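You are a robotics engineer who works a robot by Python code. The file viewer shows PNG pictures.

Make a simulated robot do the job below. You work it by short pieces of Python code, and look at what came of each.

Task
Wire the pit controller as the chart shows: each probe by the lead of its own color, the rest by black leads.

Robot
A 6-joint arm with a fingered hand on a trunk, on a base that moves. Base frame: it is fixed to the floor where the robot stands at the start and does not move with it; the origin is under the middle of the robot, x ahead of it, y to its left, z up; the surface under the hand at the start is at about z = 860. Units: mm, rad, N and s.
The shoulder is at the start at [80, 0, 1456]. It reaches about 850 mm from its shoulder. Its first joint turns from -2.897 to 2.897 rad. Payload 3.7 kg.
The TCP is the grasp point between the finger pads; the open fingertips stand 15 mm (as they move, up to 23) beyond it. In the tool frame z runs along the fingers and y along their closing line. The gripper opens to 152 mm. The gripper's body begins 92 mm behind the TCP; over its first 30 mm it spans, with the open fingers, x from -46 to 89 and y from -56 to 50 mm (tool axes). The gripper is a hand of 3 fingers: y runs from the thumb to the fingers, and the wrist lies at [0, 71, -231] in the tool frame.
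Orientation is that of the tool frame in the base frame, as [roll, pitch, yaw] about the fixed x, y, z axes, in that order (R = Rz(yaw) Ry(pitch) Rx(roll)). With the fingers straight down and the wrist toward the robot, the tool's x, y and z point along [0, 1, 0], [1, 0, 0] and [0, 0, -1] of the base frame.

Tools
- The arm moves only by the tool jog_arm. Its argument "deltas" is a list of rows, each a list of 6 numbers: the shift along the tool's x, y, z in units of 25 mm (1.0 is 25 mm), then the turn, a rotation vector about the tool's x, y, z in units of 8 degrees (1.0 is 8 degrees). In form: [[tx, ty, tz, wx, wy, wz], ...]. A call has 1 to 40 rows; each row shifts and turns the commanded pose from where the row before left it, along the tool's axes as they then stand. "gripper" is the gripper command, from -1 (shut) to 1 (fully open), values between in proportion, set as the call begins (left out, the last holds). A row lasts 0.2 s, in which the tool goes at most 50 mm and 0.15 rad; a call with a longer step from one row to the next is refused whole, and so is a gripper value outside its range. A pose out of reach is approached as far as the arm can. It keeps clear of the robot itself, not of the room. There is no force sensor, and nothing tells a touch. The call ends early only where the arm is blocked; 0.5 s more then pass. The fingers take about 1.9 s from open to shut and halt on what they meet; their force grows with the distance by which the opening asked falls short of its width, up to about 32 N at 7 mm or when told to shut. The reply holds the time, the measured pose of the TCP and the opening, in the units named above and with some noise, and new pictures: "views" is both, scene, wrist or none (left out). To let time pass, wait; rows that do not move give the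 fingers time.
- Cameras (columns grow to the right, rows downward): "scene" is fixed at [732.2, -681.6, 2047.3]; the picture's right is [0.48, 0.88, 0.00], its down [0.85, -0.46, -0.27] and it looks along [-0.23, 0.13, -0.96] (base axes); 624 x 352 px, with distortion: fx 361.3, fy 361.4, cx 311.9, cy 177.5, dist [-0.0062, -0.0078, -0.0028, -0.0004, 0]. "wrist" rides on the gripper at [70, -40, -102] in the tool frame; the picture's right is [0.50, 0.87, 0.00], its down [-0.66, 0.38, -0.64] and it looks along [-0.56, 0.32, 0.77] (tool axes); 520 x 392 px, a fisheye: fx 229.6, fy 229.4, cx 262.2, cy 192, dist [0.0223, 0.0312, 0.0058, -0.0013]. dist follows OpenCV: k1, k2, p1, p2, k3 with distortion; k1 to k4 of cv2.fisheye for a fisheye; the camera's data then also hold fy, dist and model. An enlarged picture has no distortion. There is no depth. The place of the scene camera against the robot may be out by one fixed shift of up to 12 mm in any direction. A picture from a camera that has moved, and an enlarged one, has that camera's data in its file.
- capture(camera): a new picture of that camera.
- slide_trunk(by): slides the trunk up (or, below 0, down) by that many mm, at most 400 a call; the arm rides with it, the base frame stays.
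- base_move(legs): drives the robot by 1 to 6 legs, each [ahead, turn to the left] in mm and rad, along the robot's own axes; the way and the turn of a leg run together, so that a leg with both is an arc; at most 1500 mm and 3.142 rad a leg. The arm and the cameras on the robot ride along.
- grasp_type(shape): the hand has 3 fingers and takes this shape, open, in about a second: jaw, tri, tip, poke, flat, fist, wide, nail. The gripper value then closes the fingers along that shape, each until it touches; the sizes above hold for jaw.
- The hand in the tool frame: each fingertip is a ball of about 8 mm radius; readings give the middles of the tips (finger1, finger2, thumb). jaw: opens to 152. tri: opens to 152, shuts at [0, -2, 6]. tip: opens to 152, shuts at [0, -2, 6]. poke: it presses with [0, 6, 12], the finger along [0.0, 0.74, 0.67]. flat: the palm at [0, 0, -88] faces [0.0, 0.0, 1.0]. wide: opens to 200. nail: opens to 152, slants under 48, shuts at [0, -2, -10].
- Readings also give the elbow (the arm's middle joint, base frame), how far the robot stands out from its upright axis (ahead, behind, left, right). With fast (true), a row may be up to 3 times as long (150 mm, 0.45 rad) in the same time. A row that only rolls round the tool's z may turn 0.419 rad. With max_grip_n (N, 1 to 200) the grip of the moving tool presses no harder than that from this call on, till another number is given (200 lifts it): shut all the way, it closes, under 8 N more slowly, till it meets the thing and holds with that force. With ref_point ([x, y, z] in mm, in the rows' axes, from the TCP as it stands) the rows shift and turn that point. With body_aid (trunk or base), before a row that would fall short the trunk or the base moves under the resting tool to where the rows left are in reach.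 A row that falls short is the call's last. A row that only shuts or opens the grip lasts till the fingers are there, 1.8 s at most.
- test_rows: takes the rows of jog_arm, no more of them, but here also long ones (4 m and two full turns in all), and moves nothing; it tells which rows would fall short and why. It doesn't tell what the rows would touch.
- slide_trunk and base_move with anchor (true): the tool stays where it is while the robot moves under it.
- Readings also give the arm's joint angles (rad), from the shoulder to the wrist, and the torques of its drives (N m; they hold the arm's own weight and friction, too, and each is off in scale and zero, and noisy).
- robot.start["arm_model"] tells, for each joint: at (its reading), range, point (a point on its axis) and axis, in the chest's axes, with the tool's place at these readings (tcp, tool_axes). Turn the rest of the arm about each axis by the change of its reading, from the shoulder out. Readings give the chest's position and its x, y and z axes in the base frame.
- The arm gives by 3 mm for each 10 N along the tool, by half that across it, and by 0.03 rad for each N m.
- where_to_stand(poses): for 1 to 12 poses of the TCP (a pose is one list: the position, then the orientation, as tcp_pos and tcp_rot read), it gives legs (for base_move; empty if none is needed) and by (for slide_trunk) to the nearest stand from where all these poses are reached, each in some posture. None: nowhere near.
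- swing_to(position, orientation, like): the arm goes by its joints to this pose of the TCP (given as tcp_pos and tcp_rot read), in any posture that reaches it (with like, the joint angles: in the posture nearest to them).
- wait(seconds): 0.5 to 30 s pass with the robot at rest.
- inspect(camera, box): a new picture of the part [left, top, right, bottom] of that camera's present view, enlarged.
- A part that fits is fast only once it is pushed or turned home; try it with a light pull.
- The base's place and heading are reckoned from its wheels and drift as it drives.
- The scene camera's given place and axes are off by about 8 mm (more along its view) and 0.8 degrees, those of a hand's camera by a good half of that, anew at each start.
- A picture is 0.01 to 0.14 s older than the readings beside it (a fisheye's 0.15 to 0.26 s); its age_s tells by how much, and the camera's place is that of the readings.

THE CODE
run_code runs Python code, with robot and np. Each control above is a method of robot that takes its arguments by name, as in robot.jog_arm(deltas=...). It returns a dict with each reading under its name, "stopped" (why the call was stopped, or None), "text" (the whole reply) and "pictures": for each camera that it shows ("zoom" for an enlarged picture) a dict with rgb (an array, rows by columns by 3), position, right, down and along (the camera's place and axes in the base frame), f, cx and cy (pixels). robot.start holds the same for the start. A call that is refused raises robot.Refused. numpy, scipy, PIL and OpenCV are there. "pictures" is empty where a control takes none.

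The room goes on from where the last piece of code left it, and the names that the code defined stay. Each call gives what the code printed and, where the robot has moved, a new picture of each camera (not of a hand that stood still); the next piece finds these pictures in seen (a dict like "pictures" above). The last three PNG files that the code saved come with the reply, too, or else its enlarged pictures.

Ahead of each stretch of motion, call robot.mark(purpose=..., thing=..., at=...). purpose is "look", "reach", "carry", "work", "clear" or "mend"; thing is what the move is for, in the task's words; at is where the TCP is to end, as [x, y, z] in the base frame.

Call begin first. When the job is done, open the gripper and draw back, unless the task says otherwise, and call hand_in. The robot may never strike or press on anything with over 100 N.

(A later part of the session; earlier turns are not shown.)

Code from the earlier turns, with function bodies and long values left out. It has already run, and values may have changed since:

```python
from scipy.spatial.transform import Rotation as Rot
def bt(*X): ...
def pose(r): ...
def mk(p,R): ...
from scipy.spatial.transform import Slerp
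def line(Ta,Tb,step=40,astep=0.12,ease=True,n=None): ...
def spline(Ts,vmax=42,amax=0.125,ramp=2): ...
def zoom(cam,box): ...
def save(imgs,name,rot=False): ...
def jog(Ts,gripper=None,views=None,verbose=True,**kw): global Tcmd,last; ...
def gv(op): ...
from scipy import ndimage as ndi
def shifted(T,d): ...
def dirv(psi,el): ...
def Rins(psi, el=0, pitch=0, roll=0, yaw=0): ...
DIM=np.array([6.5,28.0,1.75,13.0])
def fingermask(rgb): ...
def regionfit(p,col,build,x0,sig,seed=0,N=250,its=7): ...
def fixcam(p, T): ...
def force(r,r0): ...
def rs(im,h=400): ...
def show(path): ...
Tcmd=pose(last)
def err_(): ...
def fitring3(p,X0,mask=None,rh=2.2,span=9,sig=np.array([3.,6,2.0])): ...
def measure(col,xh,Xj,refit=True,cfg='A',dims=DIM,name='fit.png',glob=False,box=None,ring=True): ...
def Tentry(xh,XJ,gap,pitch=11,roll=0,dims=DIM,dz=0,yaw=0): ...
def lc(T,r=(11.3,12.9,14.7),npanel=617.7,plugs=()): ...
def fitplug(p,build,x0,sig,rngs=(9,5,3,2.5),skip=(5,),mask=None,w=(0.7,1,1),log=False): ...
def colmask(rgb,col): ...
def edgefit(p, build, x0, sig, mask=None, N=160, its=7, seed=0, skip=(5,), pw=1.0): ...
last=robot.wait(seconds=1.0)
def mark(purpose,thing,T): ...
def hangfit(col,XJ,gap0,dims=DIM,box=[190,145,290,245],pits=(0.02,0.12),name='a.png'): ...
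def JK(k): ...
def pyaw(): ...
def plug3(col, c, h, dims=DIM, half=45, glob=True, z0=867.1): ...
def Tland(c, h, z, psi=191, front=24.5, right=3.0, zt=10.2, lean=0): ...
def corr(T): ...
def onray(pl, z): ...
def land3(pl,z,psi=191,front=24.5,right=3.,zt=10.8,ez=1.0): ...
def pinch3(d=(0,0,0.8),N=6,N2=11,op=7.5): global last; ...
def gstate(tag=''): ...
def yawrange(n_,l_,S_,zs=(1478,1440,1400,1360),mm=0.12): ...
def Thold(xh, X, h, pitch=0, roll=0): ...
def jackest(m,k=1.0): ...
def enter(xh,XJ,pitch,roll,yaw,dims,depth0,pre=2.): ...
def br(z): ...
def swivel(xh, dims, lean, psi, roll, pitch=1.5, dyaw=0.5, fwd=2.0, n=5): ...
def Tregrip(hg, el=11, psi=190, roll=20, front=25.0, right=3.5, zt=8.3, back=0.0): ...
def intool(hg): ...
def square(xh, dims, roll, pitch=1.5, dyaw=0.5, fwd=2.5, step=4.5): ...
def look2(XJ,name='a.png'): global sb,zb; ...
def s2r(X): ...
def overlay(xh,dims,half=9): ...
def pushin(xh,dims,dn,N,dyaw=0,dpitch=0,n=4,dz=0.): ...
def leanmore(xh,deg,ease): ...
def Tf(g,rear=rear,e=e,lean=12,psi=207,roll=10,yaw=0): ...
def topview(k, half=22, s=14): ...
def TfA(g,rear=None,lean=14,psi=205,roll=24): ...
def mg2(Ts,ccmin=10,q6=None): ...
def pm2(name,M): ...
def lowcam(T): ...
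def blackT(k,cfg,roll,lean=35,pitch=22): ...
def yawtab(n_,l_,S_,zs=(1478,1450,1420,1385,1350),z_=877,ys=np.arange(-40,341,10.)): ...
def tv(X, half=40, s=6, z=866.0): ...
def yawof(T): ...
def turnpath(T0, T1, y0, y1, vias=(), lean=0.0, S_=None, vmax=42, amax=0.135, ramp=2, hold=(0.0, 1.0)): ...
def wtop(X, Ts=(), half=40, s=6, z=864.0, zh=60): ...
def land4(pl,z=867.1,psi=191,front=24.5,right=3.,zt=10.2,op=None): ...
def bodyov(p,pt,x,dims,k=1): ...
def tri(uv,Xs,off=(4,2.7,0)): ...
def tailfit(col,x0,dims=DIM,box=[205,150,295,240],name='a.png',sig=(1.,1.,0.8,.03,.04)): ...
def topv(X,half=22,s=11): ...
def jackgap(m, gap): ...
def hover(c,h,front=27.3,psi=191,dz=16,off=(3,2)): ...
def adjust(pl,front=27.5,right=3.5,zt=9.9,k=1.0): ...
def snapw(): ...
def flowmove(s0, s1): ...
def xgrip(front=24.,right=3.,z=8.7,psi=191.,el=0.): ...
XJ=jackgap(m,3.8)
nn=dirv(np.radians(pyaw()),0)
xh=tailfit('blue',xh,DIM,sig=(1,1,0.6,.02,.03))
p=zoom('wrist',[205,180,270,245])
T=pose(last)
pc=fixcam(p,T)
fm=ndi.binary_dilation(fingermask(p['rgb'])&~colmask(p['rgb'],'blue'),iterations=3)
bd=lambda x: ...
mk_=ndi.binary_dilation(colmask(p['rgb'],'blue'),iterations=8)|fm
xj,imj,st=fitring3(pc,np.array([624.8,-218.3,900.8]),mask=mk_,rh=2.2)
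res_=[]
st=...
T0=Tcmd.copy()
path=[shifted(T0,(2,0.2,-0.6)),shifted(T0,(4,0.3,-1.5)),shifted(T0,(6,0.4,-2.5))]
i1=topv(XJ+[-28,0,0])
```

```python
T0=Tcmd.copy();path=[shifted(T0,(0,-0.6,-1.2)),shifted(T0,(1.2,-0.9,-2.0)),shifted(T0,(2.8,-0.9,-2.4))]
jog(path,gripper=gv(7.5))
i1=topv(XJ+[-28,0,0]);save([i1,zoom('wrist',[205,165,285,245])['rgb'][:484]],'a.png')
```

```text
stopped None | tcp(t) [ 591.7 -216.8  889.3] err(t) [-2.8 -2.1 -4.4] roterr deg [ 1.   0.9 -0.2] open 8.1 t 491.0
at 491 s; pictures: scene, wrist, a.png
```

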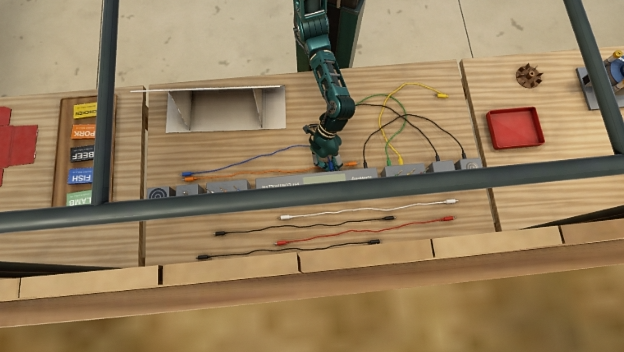

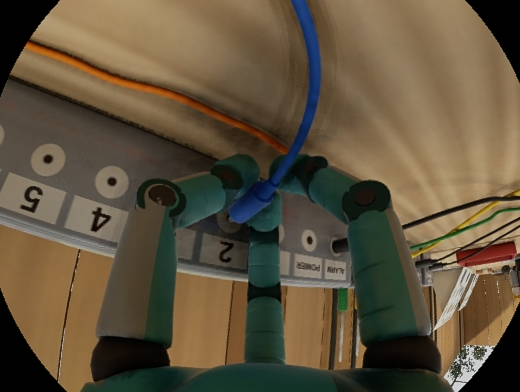

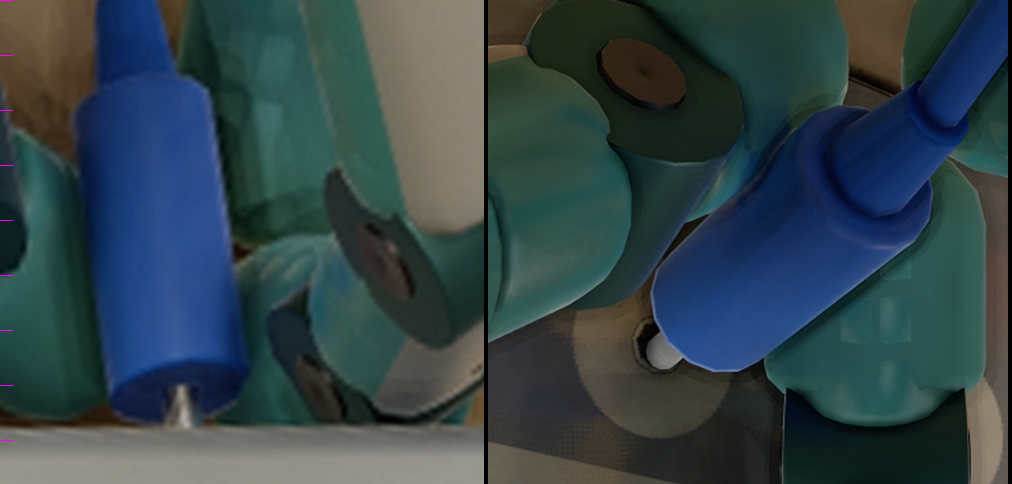

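```python
T0=Tcmd.copy();path=[shifted(T0,(-1.5,0,-0.5)),shifted(T0,(-1.8,0,-2.0))]
jog(path,gripper=gv(7.5))
i1=topv(XJ+[-28,0,0]);save([i1,zoom('wrist',[205,165,285,245])['rgb'][:484]],'a.png')
```

```text
stopped None | tcp(t) [ 588.3 -214.9  887.2] err(t) [-4.4 -0.2 -4.5] roterr deg [ 0.9  0.7 -0.2] open 8.1 t 491.8
at 492 s; pictures: scene, wrist, a.png
```

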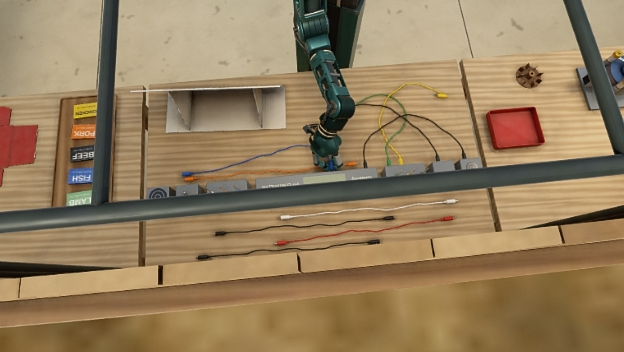

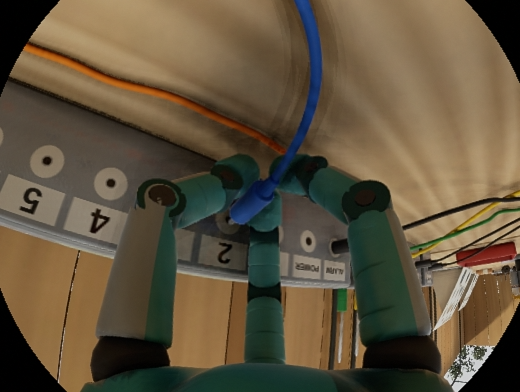

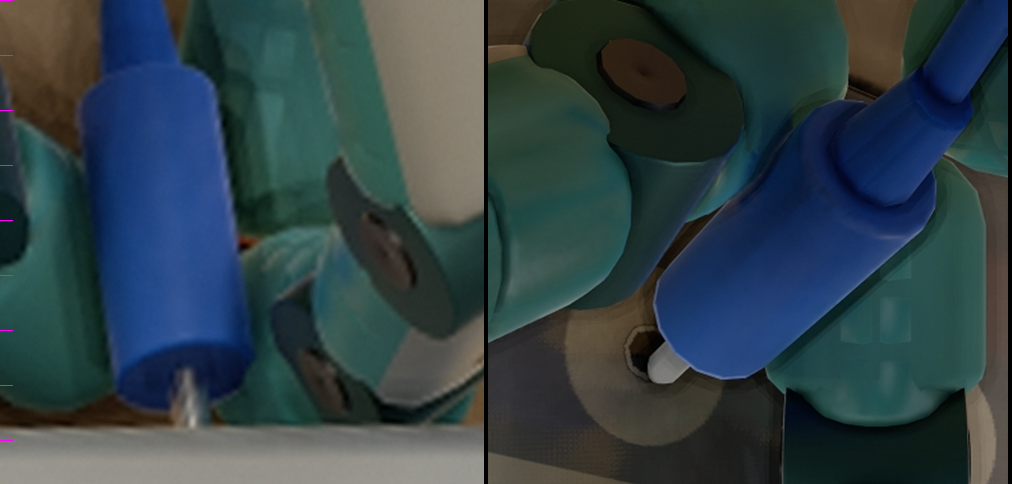

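```python
T0=Tcmd.copy();path=[shifted(T0,(0.3,-0.3,-1.6)),shifted(T0,(1.2,-0.5,-2.8))]
jog(path,gripper=gv(7.5));i0=zoom('wrist',[205,165,285,245])['rgb'][:484]
save([topv(XJ+[-28,0,0]),i0],'a.png')
```

```text
stopped None | tcp(t) [ 590.8 -214.7  884.1] err(t) [-3.1  0.5 -4.8] roterr deg [ 1.   0.7 -0.3] open 8.1 t 492.5
at 493 s; pictures: scene, wrist, a.png
```

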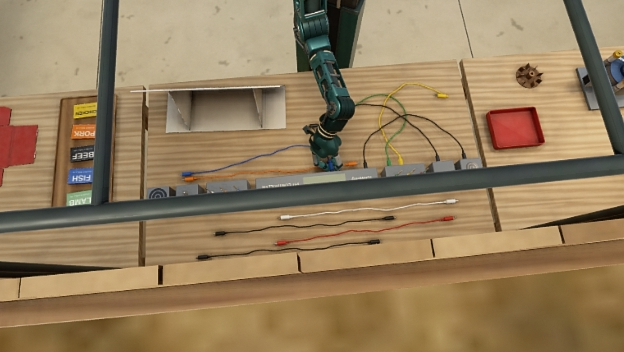

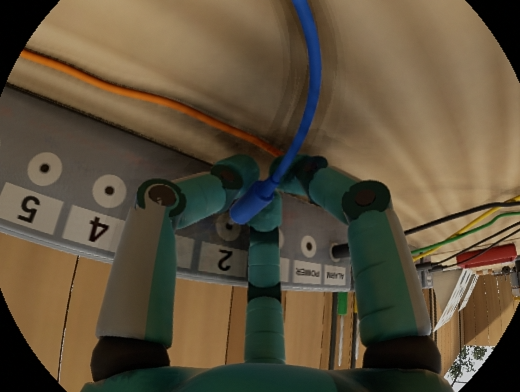

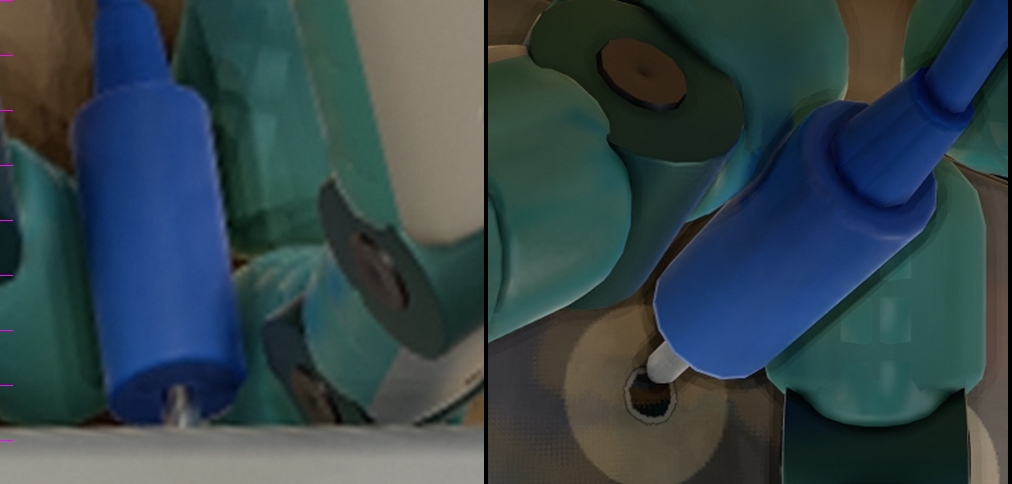

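```python
T0=Tcmd.copy();path=[shifted(T0,(0.2,0.4,1.9))]
jog(path,gripper=gv(7.5));i0=zoom('wrist',[205,165,285,245])['rgb'][:484]
save([topv(XJ+[-28,0,0]),i0],'a.png')
```

```text
stopped None | tcp(t) [ 591.7 -215.2  886.5] err(t) [-2.4 -0.5 -4.3] roterr deg [ 0.9  0.7 -0.3] open 8.1 t 493.1
at 493 s; pictures: scene, wrist, a.png
```

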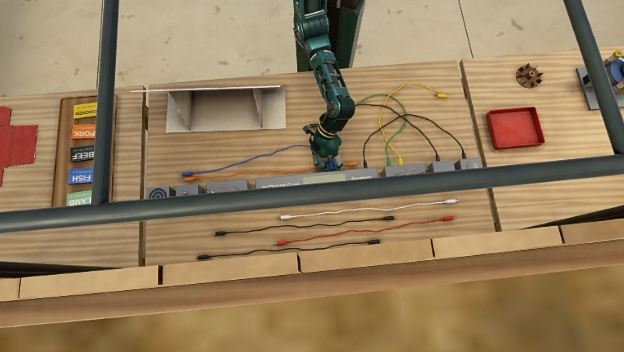

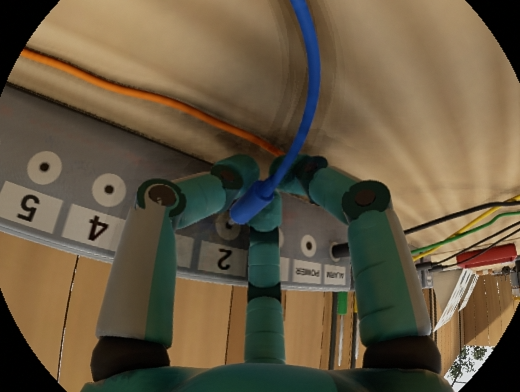

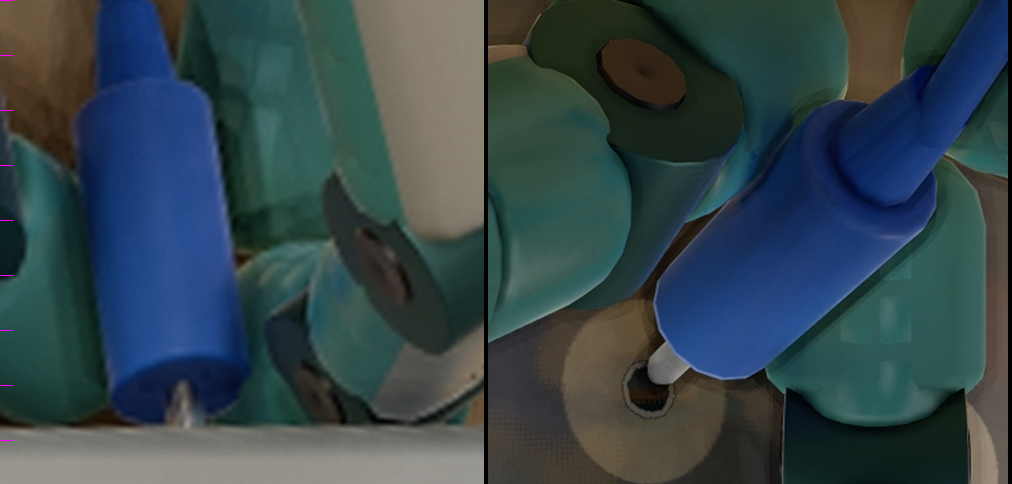

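```python
T0=Tcmd.copy();path=[shifted(T0,(0.3,0.1,1.3)),shifted(T0,(1.5,0.2,1.5)),shifted(T0,(3.2,0.2,1.5)),shifted(T0,(5,0.3,1.7))]
jog(path,gripper=gv(7.5));i0=zoom('wrist',[205,165,285,245])['rgb'][:484]
save([topv(XJ+[-28,0,0]),i0],'a.png')
```

```text
stopped None | tcp(t) [ 596.6 -215.4  887.9] err(t) [-2.4 -1.  -4.6] roterr deg [ 1.   0.7 -0.3] open 8.1 t 494.2
at 494 s; pictures: scene, wrist, a.png
```

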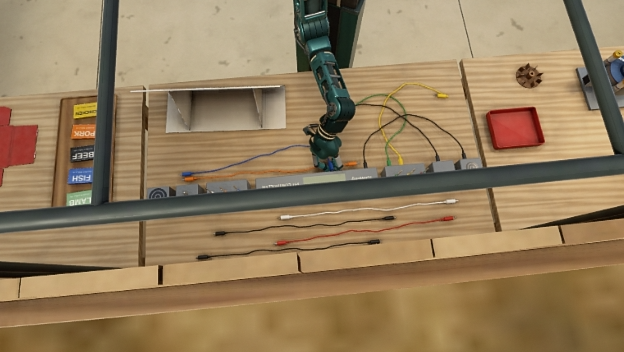

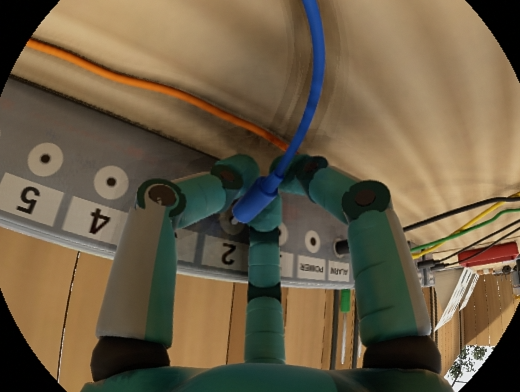

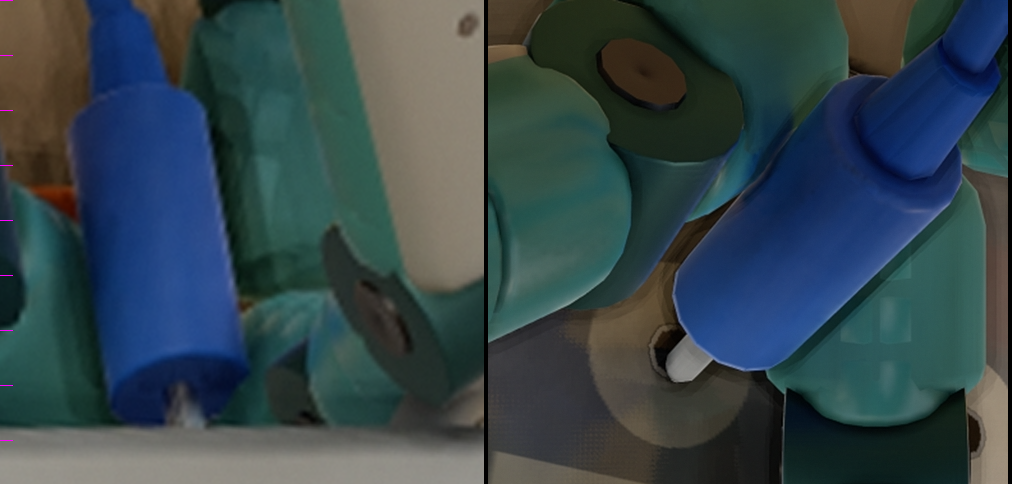

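```python
T0=Tcmd.copy();Td=mk(bt(np.array([522,-190,879.5])-err_()*[0.5,0,0.8]),Rins(188,0,6,2,8))
mark('mend','blue lead, left plug',Td)
path=spline([T0,shifted(T0,(-14,2,4)),mk(bt(552,-202,896),Rins(188,0,17,8,3)),shifted(Td,(2,-1,5)),Td],vmax=13,amax=0.06,ramp=2);assert show(path)
jog(path,gripper=gv(7.5))
jog([Td.copy(),Td.copy()],gripper=gv(18),verbose=False)
jog([Td.copy(),Td.copy()],gripper=gv(30))
save([wtop((525,-190),[],40,6,z=866),tv((520,-200),60,4)],'a.png')
```

```text
rows 11 margin 0.37 at 9 chart 106 probes 169 wall 290 jump 0.06 q end [-0.89, -0.01, -0.0, 1.63, -0.69, -1.63, -1.39]
stopped None | tcp(t) [ 521.6 -190.9  879. ] err(t) [-1.6 -0.9 -4.2] roterr deg [ 0.9  0.3 -0.3] open 8.1 t 496.7
stopped None | tcp(t) [ 521.9 -190.9  879.2] err(t) [-1.3 -0.9 -4. ] roterr deg [ 1.   0.3 -0.2] open 29.7 t 498.5
at 499 s; pictures: scene, wrist, a.png
```

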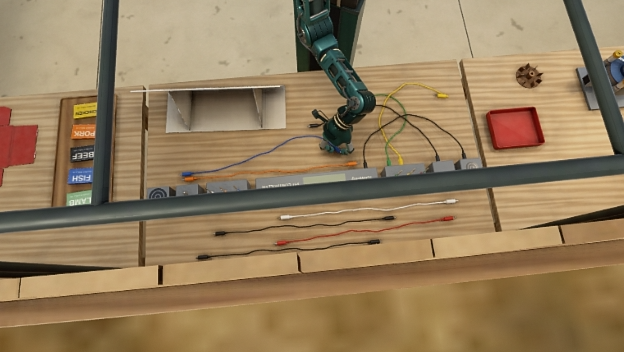

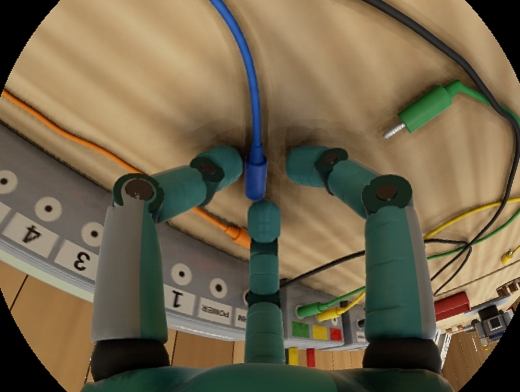

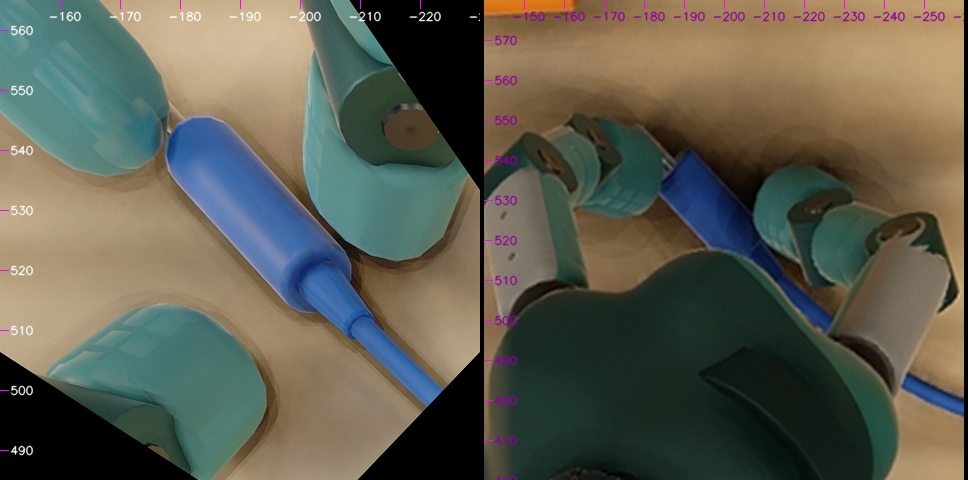

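```python
c0=np.array([528.,-194.]);h0=41.
Th=shifted(hover(c0,h0,front=24.5,off=(0,0)),(1.5,0.5,3.5))
mark('reach','blue lead, left plug',shifted(Th,(0,0,-20)))
path=[shifted(Tcmd,(0,0,7))]+spline([shifted(Tcmd,(0,0,7)),shifted(Tcmd,(-1,-1,14)),Th],amax=0.135,ramp=1);assert show(path)
jog(path,gripper=gv(29))
pl=plug3('blue',c0,h0,z0=867.3,glob=True);i0=pl['im']
tq0=last['joint torques'];e0=err_()
land4(pl,z=867.1,psi=191,front=24.3,right=3.0,zt=5.8);print(force(last,tq0),err_()-e0)
pl=plug3('blue',onray(pl,867.1),pl['h'],z0=867.1,glob=True);save([i0,pl['im']],'a.png');gstate()
```

```text
rows 7 margin 0.35 at 0 chart 120 probes 166 wall 333 jump 0.13 q end [-0.84, -0.08, -0.0, 1.76, -0.62, -1.34, -2.02]
stopped None | tcp(t) [ 519.  -200.6  895.2] err(t) [-0.6 -2.4 -1.4] roterr deg [ 0.8  0.6 -0.1] open 29.8 t 500.4
blue (529.7,-194.2,868.4) h 43.2 | in tool: front 26.0 right 3.2 z 26.8 psi 188.8 (40, 0.16)
rows 4 margin 0.70 at 0 chart 128 probes 163 wall 333 jump 0.04 q end [-0.86, -0.08, -0.0, 1.66, -0.65, -1.25, -1.99]
stopped None | tcp(t) [ 519.5 -195.1  875.5] err(t) [-1.5  0.6  1.2] roterr deg [0.7 0.4 0. ] open 30.2 t 501.5
[-0.4  1.1 -6.5] [-0.8  3.   2.6]
blue (528.7,-187.6,867.7) h 49.3 | in tool: front 25.7 right 2.1 z 7.8 psi 185.0 (44, 0.13)
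 open 30.2 tips [[19.6, 11.0, 6.2], [-20.3, 12.0, 6.6], [-0.3, -23.4, 6.8]] d23 40.7 z 875.5 err 1.2
at 502 s; pictures: scene, wrist, a.png
```

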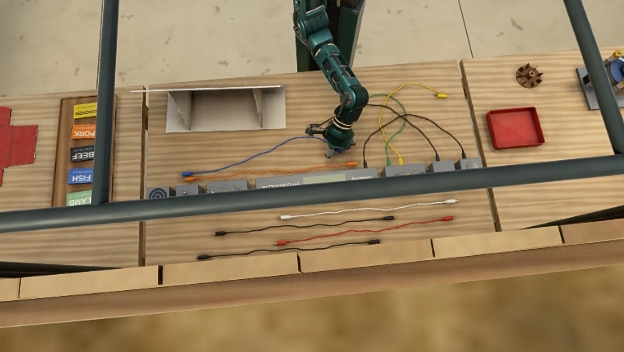

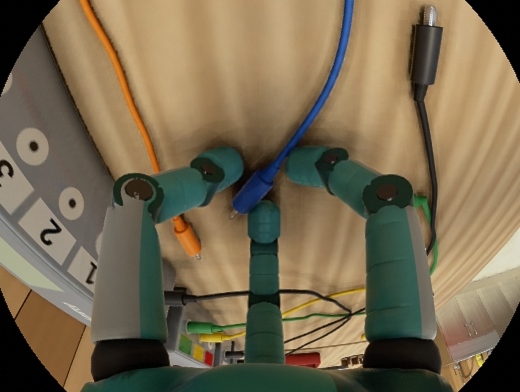

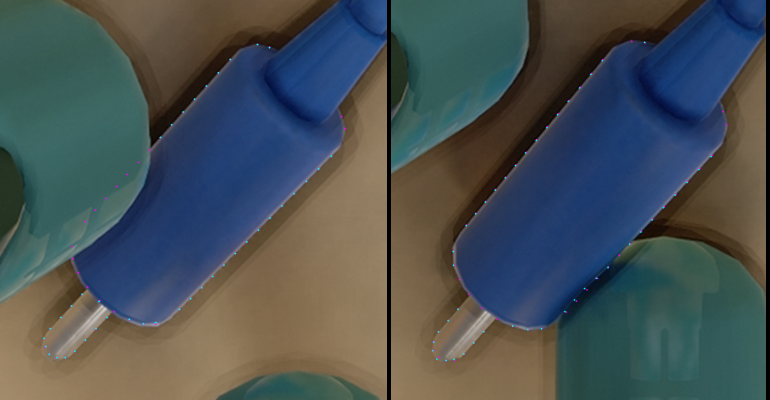

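```python
a_=dirv(np.radians(pl['h']),0)
pinch3(d=a_*1.5+[0,0,0.2],N=7,op=7.5);print(force(last,tq0));i1=zoom('wrist',[205,150,295,240])['rgb']
mark('carry','blue lead, left plug',Thold(xh,JK('j2'),pyaw(),1,10))
jog([shifted(Tcmd,(0,0,z)) for z in(3,7,14,24)],gripper=gv(7.5),max_grip_n=7);gstate()
save([i1,zoom('wrist',[205,150,295,240])['rgb']],'b.png')
xh=tailfit('blue',xgrip(25.5,3,7.5,188,0),DIM,sig=(1,1,1,.03,.04))
```

```text
light 18.5 [[9.3, 5.5, 3.7], [-12.4, 6.7, 3.3], [-0.2, -16.3, 4.7]] [10.8 14.1 16.3] 875.1
[-0.6  0.4 -7.9]
stopped None | tcp(t) [ 521.3 -195.4  895.3] err(t) [-0.6 -0.8 -3.2] roterr deg [ 0.9  0.6 -0.1] open 17.5 t 504.2
 open 17.5 tips [[7.5, 5.1, 2.7], [-8.5, 4.6, 4.2], [0.2, -15.9, 5.5]] d23 22.3 z 895.3 err -3.2
front 28.3 right 3.8 z 12.6 psi 187.8 el -1.4 (20, 0.49) tip [-40.4  -9.3  12.3]
at 504 s; pictures: scene, wrist, b.png, a.png
```

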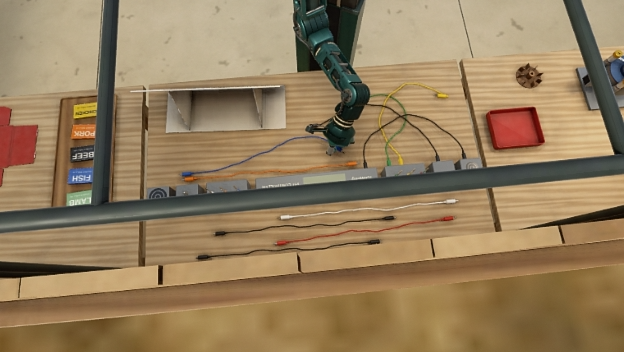

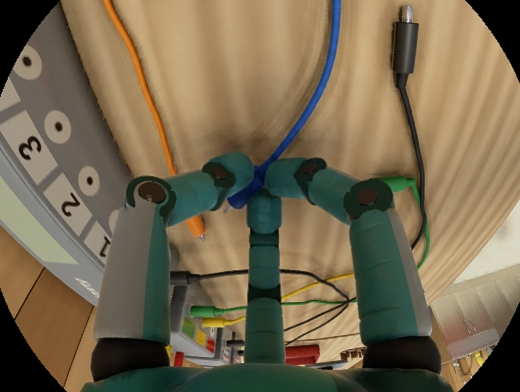

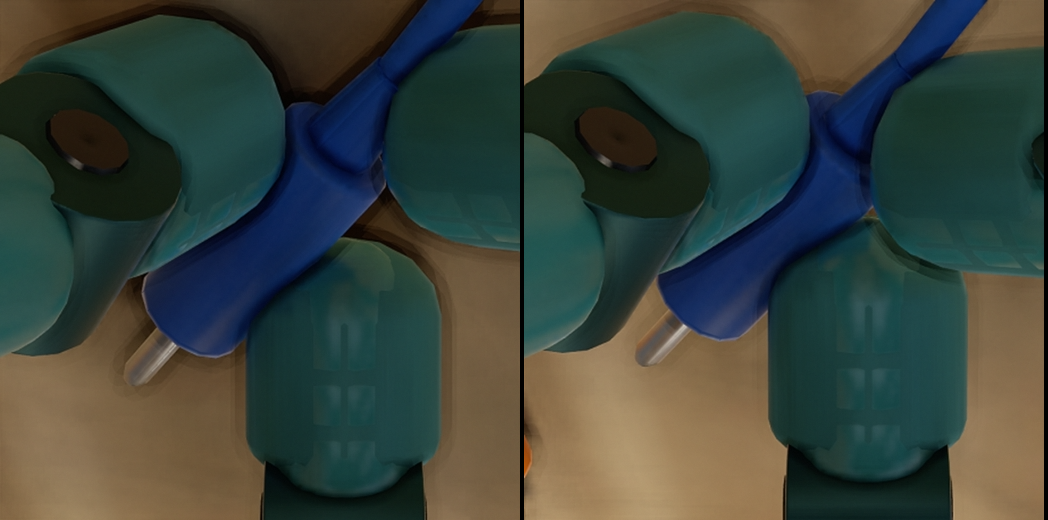

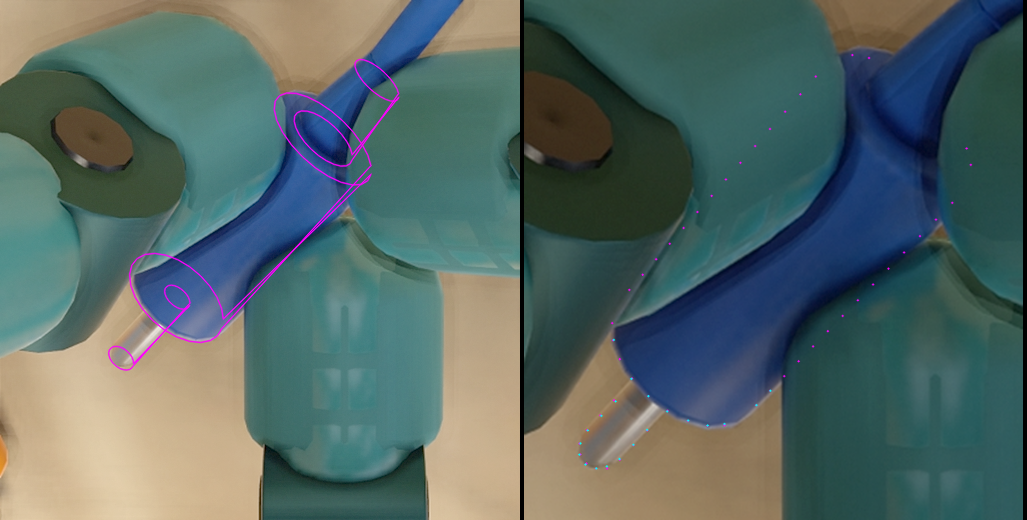

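```python
def tipfit(col,x0,dims=DIM,name=None,z=None):
    # in-hand pose with the depth held near its prior (the top view settles the depth later)
    return tailfit(col,x0,dims,name=name,sig=(1.2,1,0.35,.02,.02))
xh=tipfit('blue',xgrip(26,3.3,10.8,188.5,2))
XJ=np.array([624.8,-218.,900.3])
Tp=shifted(Tentry(xh,XJ,8,8,12,DIM,yaw=pyaw()),(1.5,0.5,5))
path=spline([Tcmd,mk(bt(545,-208,908),Slerp([0,1],Rot.from_matrix([Tcmd[:3,:3],Tp[:3,:3]]))(0.65).as_matrix()),shifted(Tp,(-12,0,0.5)),Tp],vmax=22,amax=0.12,ramp=2);assert show(path)
jog(path);gstate()
xh=tipfit('blue',xh)
m=measure('blue',xh,XJ,refit=False,dims=DIM,box=[185,160,275,250],name='a.png')
save([topv(XJ+[-28,0,0])],'b.png')
```

```text
front 27.2 right 4.4 z 11.4 psi 187.6 el -1.1 (18, 0.42) tip [-39.3  -9.7  11.1]
rows 10 margin 0.38 at 8 chart 101 probes 163 wall 290 jump 0.07 q end [-0.64, 0.09, 0.0, 1.64, -0.52, -1.62, -1.51]
stopped None | tcp(t) [ 577.  -215.3  906.9] err(t) [ 0.1  0.2 -5.2] roterr deg [ 0.8  0.4 -0.1] open 17.5 t 506.7
 open 17.5 tips [[7.5, 5.1, 2.7], [-8.5, 4.6, 4.2], [0.2, -15.9, 5.5]] d23 22.3 z 906.9 err -5.2
front 26.8 right 4.6 z 11.1 psi 187.3 el -0.9 (16, 0.37) tip [-38.9  -9.7  10.9]
front [-26.   -8.   11.1] psi 187.3 el -0.9 tip [-38.9  -9.7  10.9] (20, 0.29)
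jack [ 622.6 -219.1  901.4] (42, 30, 0.26) tip-jack [-4.7  1.8 -1.4] plug yaw -0.1 pitch 7.5
at 507 s; pictures: scene, wrist, a.png, b.png
```

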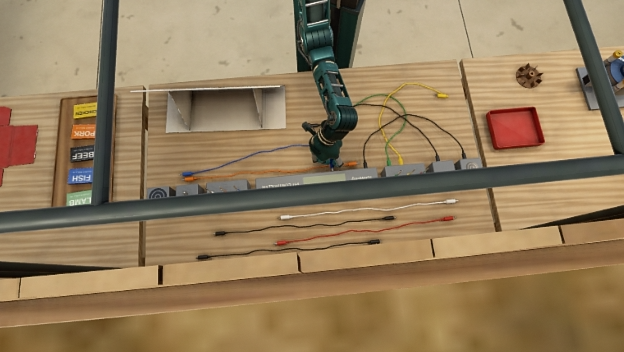

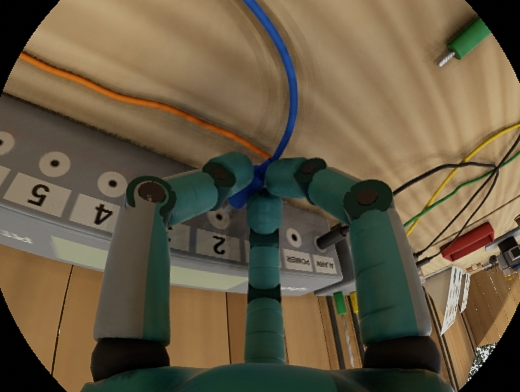

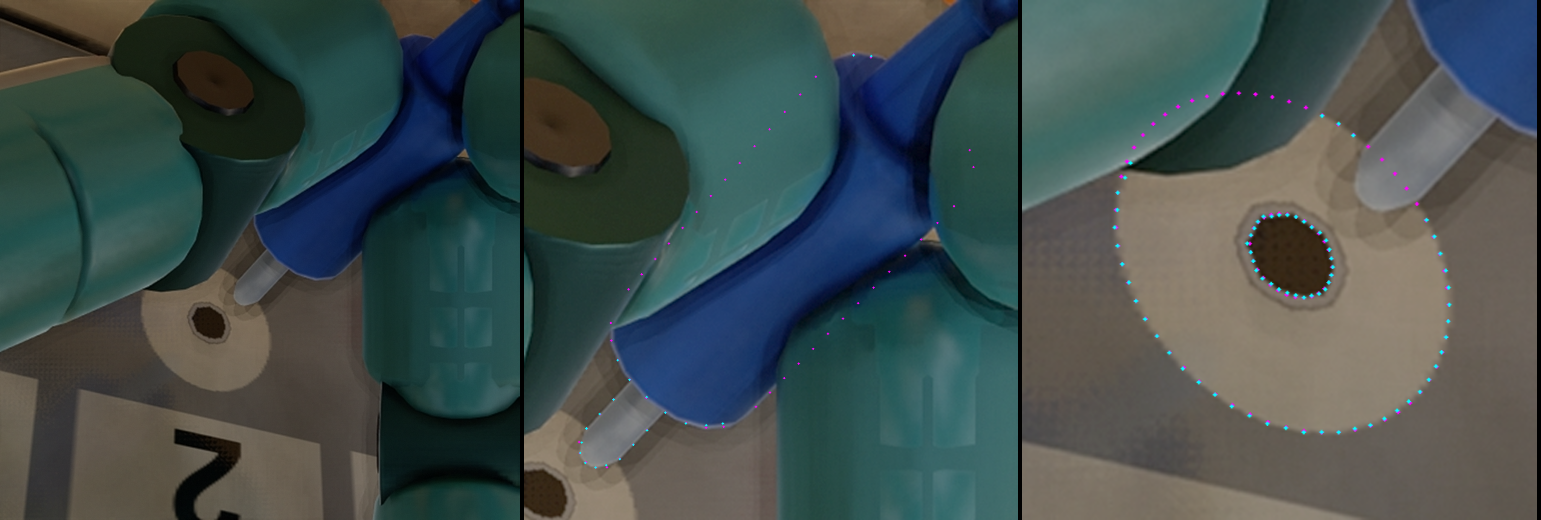

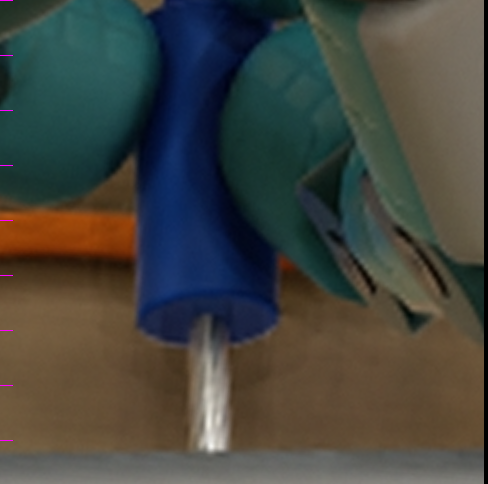

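```python
XJ=jackgap(m,8.4)
tq0=last['joint torques'];e0=err_()
Ts=[corr(Tentry(xh,XJ+[0,0,dz],g,pit,rl,DIM,yaw=pyaw()+1)) for g,pit,rl,dz in((6,9.3,15,0),(3,10.3,18,0),(1,10.5,19,0),(-1.5,10.5,19,0),(-4,10.5,19,0.3),(-6.5,10.5,19,0.6))]
mark('work','blue lead plug in jack 2',Ts[-1]);assert show(Ts)
jog(Ts)
print('F',force(last,tq0),'err',err_()-e0,lc(pose(last),r=(10.7,12.4,15.5),npanel=XJ[0]));gstate()
save([zoom('wrist',[195,160,275,240])['rgb'][:484],topv(XJ+[-28,0,0])],'a.png')
```

```text
ray [ 0.7  0.4 -0.5] jack [ 626.3 -217.   898.8] tip-jack [-8.4 -0.4  1.1]
rows 6 margin 0.45 at 0 chart 87 probes 174 wall 281 jump 0.05 q end [-0.56, 0.08, 0.0, 1.63, -0.4, -1.51, -1.53]
stopped None | tcp(t) [ 587.  -215.4  903.3] err(t) [-4.5  0.4 -6.1] roterr deg [ 1.   0.7 -0.1] open 16.1 t 508.2
F [ 5.1  1.1 -0. ] err [-4.6  0.2 -0.9] [ 3.8 24.8]
 open 16.1 tips [[7.5, 5.1, 2.7], [-8.5, 4.6, 4.2], [0.2, -15.9, 5.5]] d23 22.3 z 903.3 err -6.1
at 508 s; pictures: scene, wrist, a.png
```

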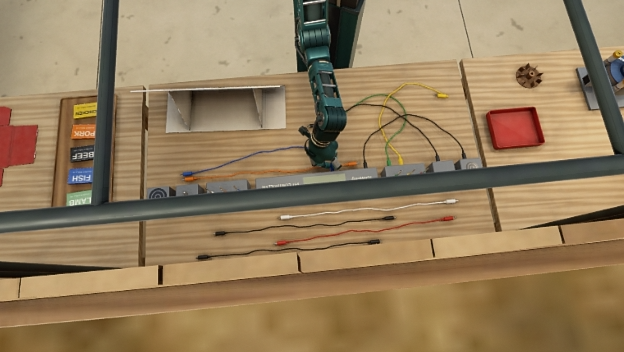

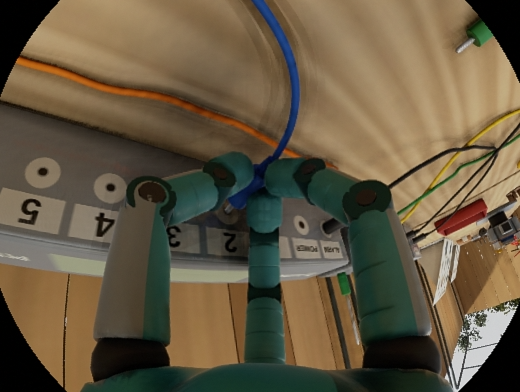

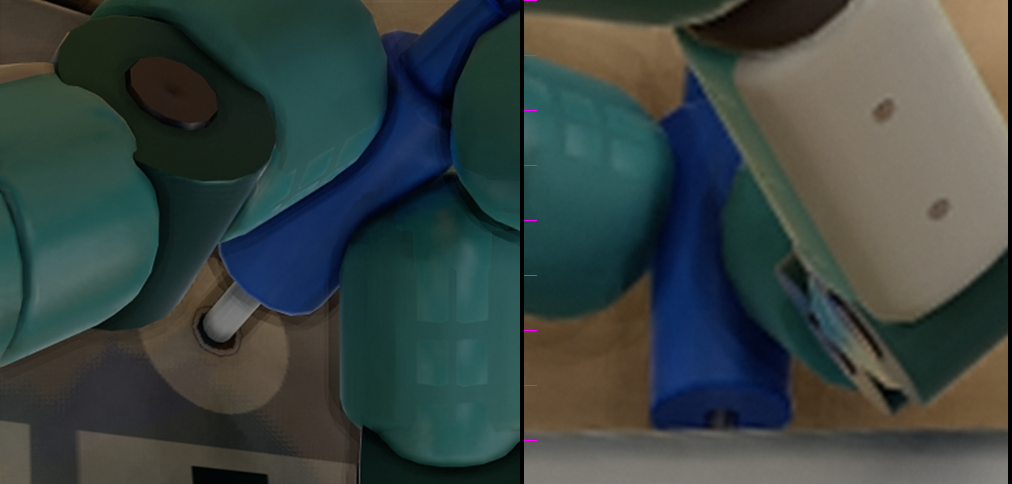

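```python
Te=shifted(pose(last),-e0);Te[:3,:3]=Tcmd[:3,:3]
hg0=dict(hole=np.array([625.,-218,900.6]),gap=11.5,a=dirv(np.radians(0.8),np.radians(14)))
Tg=shifted(Tregrip(hg0,el=13,psi=190,roll=16,front=26,right=4,zt=10.5),-e0)
mark('work','blue lead plug in jack 2',Tg)
jog([shifted(Te,nn*2.5),shifted(Te,nn*1.2)],gripper=gv(7.5),verbose=False)
path=[Tcmd.copy(),shifted(Te,(0,0,-0.3)),shifted(Te,(-1.5,0,-0.5))]+line(shifted(Te,(-1.5,0,-0.5)),Tg,step=4,astep=0.085);assert show(path)
print([lc(shifted(T_,e0),r=(21,21,21),npanel=625.)[0] for T_ in path])
jog(path,gripper=gv(28))
hg=hangfit('blue',hg0['hole'],11.5,DIM,pits=(0.2,0.3),box=[195,145,290,240]);xh=intool(hg)
save([topv(XJ+[-28,0,0])],'b.png')
```

```text
rows 7 margin 0.49 at 2 chart 87 probes 175 wall 284 jump 0.08 q end [-0.63, -0.12, -0.0, 1.76, -0.55, -1.22, -1.29]
[np.float64(-2.5), np.float64(-1.4000000000000001), np.float64(0.0), np.float64(3.2), np.float64(6.499999999999999), np.float64(9.7), np.float64(12.7)]
stopped None | tcp(t) [ 582.6 -217.5  902.3] err(t) [-1.4 -0.1 -3.2] roterr deg [ 0.8  0.5 -0.1] open 28.2 t 511.4
hole [ 624.8 -219.8  903.1] gap 12.8 yaw 1.2 pitch 12.4 rear [ 585.  -220.7  894.3] (36, 0.13)
in tool: front 25.9 right 5.5 pinch z 8.9 psi 189.7 el 14.2
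at 511 s; pictures: scene, wrist, a.png, b.png
```

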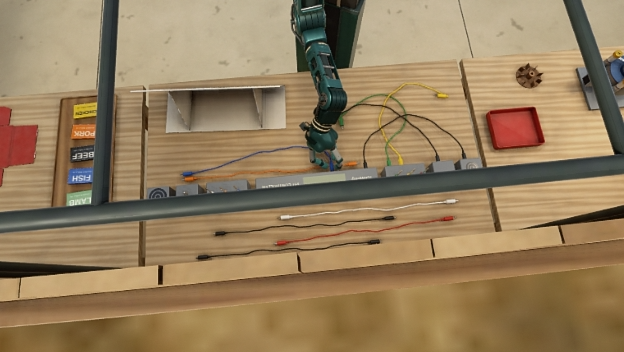

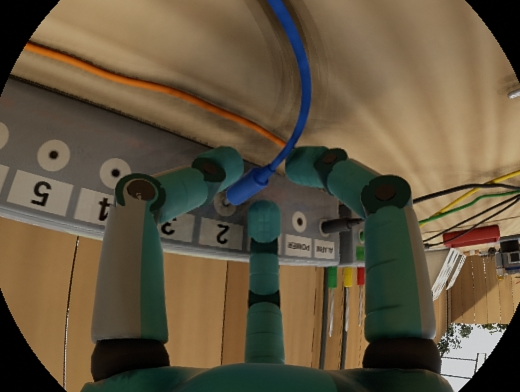

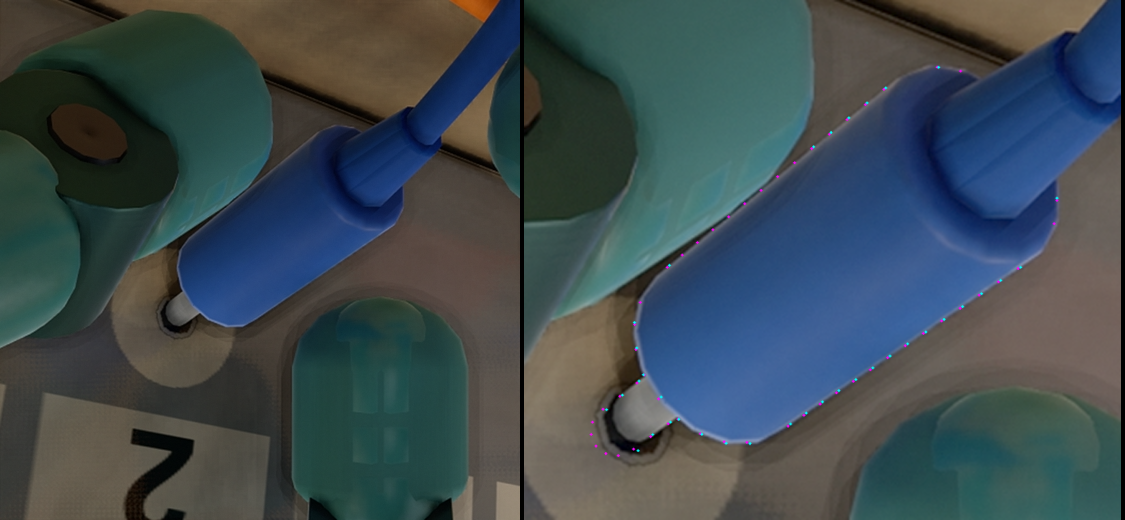

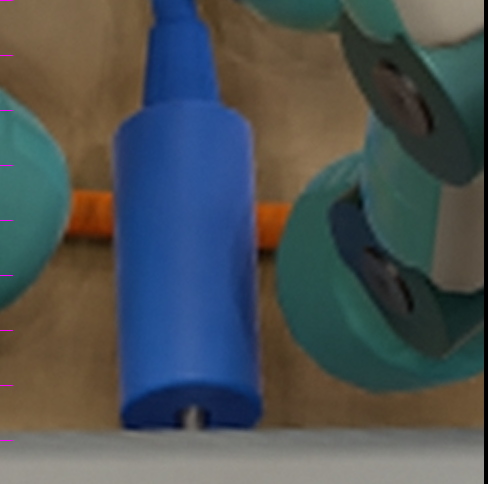

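```python
tq0=last['joint torques'];e0=err_()
Tq=shifted(Tcmd,(1.2,-1.3,0.3));jog([Tq],verbose=False)
jog([Tq.copy()]*2,gripper=gv(7.5),max_grip_n=8);gstate();print(force(last,tq0),err_()-e0)
xg=xh.copy();xg[:2]+=dirv(xh[3],0)[:2]*-1.2
xh=tailfit('blue',xg,DIM,sig=(1,1,0.8,.03,.06),box=[200,145,295,240]);save([topv(XJ+[-28,0,0])],'b.png')
```

```text
stopped None | tcp(t) [ 583.7 -218.8  900.4] err(t) [-1.5 -0.1 -5.4] roterr deg [ 0.9  0.7 -0.1] open 11.5 t 513.3
 open 11.5 tips [[7.6, 4.6, 4.5], [-8.8, 5.3, 4.3], [-1.0, -15.8, 7.4]] d23 22.7 z 900.4 err -5.4
[ 1.   0.2 -0.3] [-0.1  0.  -2.2]
front 23.8 right 5.4 z 14.4 psi 187.0 el 10.5 (21, 0.45) tip [-35.7  -9.8  16.8]
at 513 s; pictures: scene, wrist, a.png, b.png
```

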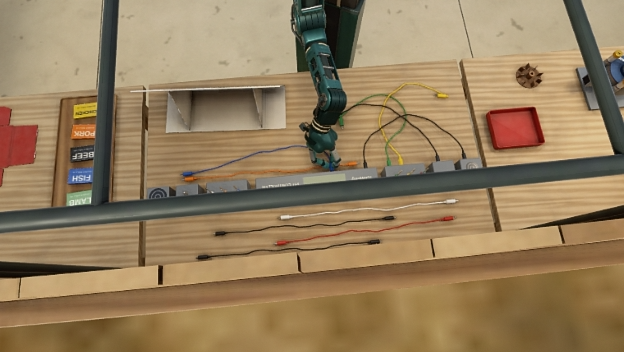

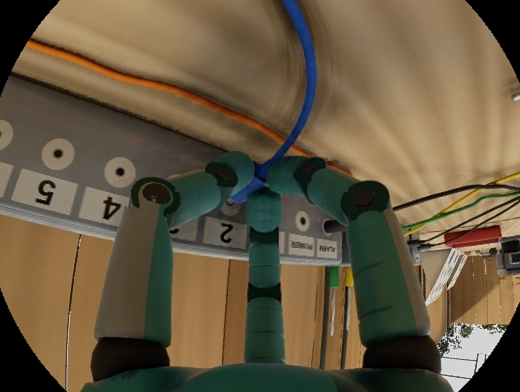

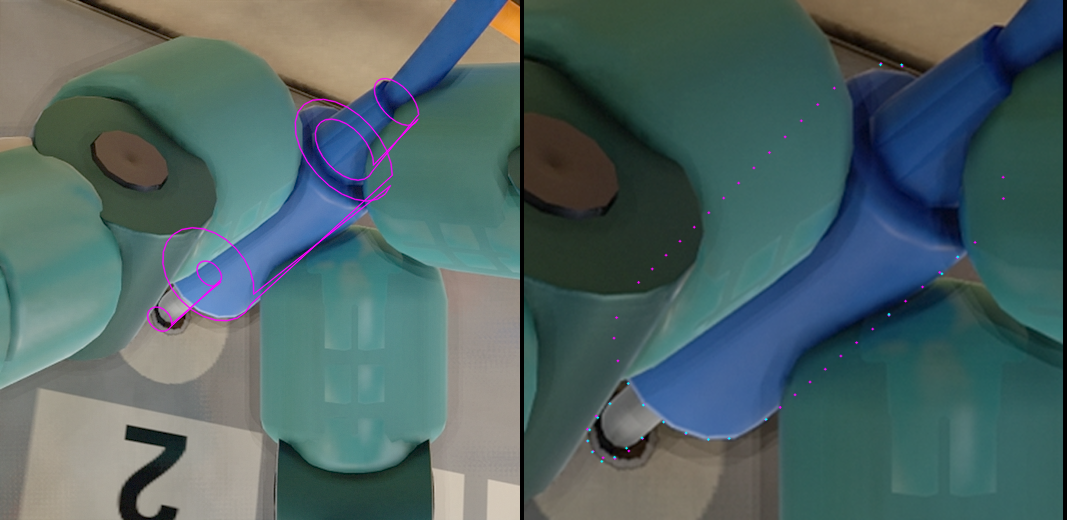

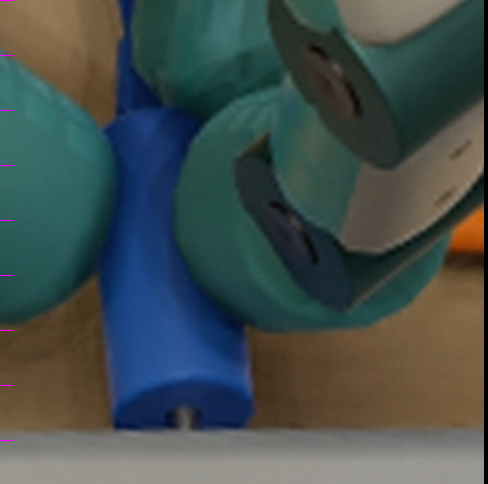

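```python
jog([Tcmd.copy(),shifted(Tcmd,(0.3,-0.3,-1.8))],gripper=gv(26))
hg=hangfit('blue',hg0['hole'],11.5,DIM,pits=(0.2,0.3),box=[195,145,290,240]);xh=intool(hg)
save([topv(XJ+[-28,0,0])],'b.png')
```

```text
stopped None | tcp(t) [ 585.  -218.4  899.2] err(t) [-0.6  0.6 -4.8] roterr deg [ 0.9  0.6 -0.2] open 26.8 t 514.7
hole [ 625.  -218.6  899.8] gap 12.5 yaw -0.6 pitch 10.2 rear [ 585.2 -218.2  892.6] (13, 0.26)
in tool: front 24.4 right 1.8 pinch z 7.9 psi 192.0 el 15.7
at 515 s; pictures: scene, wrist, a.png, b.png
```

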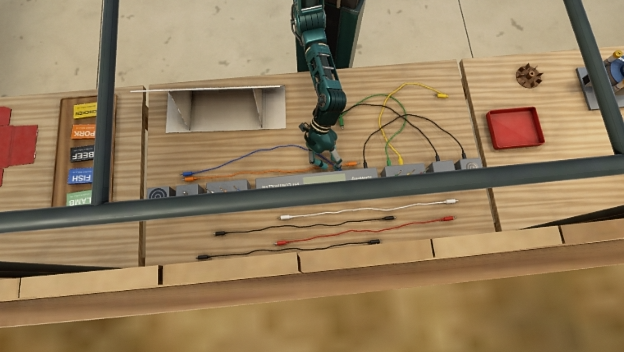

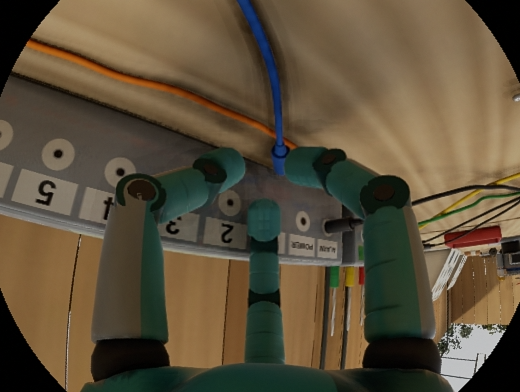

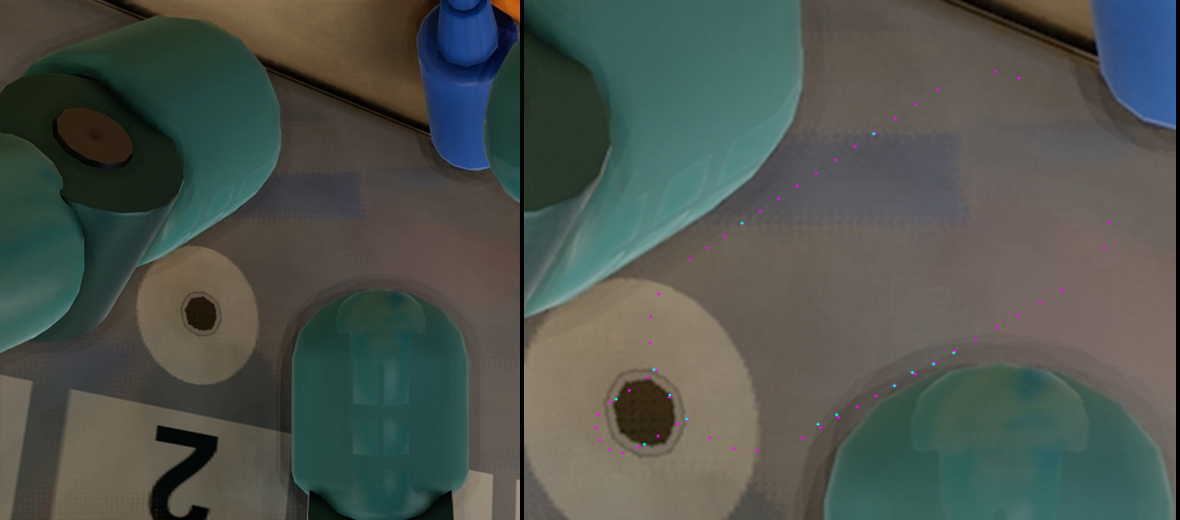

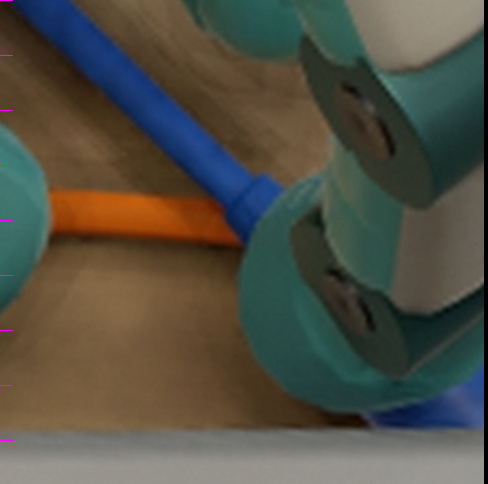

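```python
import linecache
ks=[k for k in linecache.cache if not k.endswith('.py')];print(len(ks),ks[:3],ks[-3:])
src={k:''.join(linecache.cache[k][2]) for k in ks if len(linecache.cache[k])>2}
for i,(k,s_) in enumerate(src.items()):
    if ('Tfk' in s_ or 'hangfit' in s_ or 'Tentry' in s_) and i<175: print(i,k,len(s_),[w for w in('yellow','green','black') if w in s_])
```

```text
376 ['code0', 'code1', 'code2'] ['code373', 'code374', 'code375']
82 code82 1964 ['green']
83 code83 1646 ['green']
87 code87 657 []
88 code88 261 []
92 code92 445 ['green']
97 code97 504 ['green']
99 code99 230 ['green']
101 code101 298 ['green']
118 code118 331 []
131 code131 503 ['green']
142 code142 1381 []
154 code154 1939 ['green', 'black']
155 code155 1779 []
157 code157 761 []
163 code163 1795 ['black']
164 code164 502 ['black']
at 515 s; pictures: none, as the robot has not moved
```

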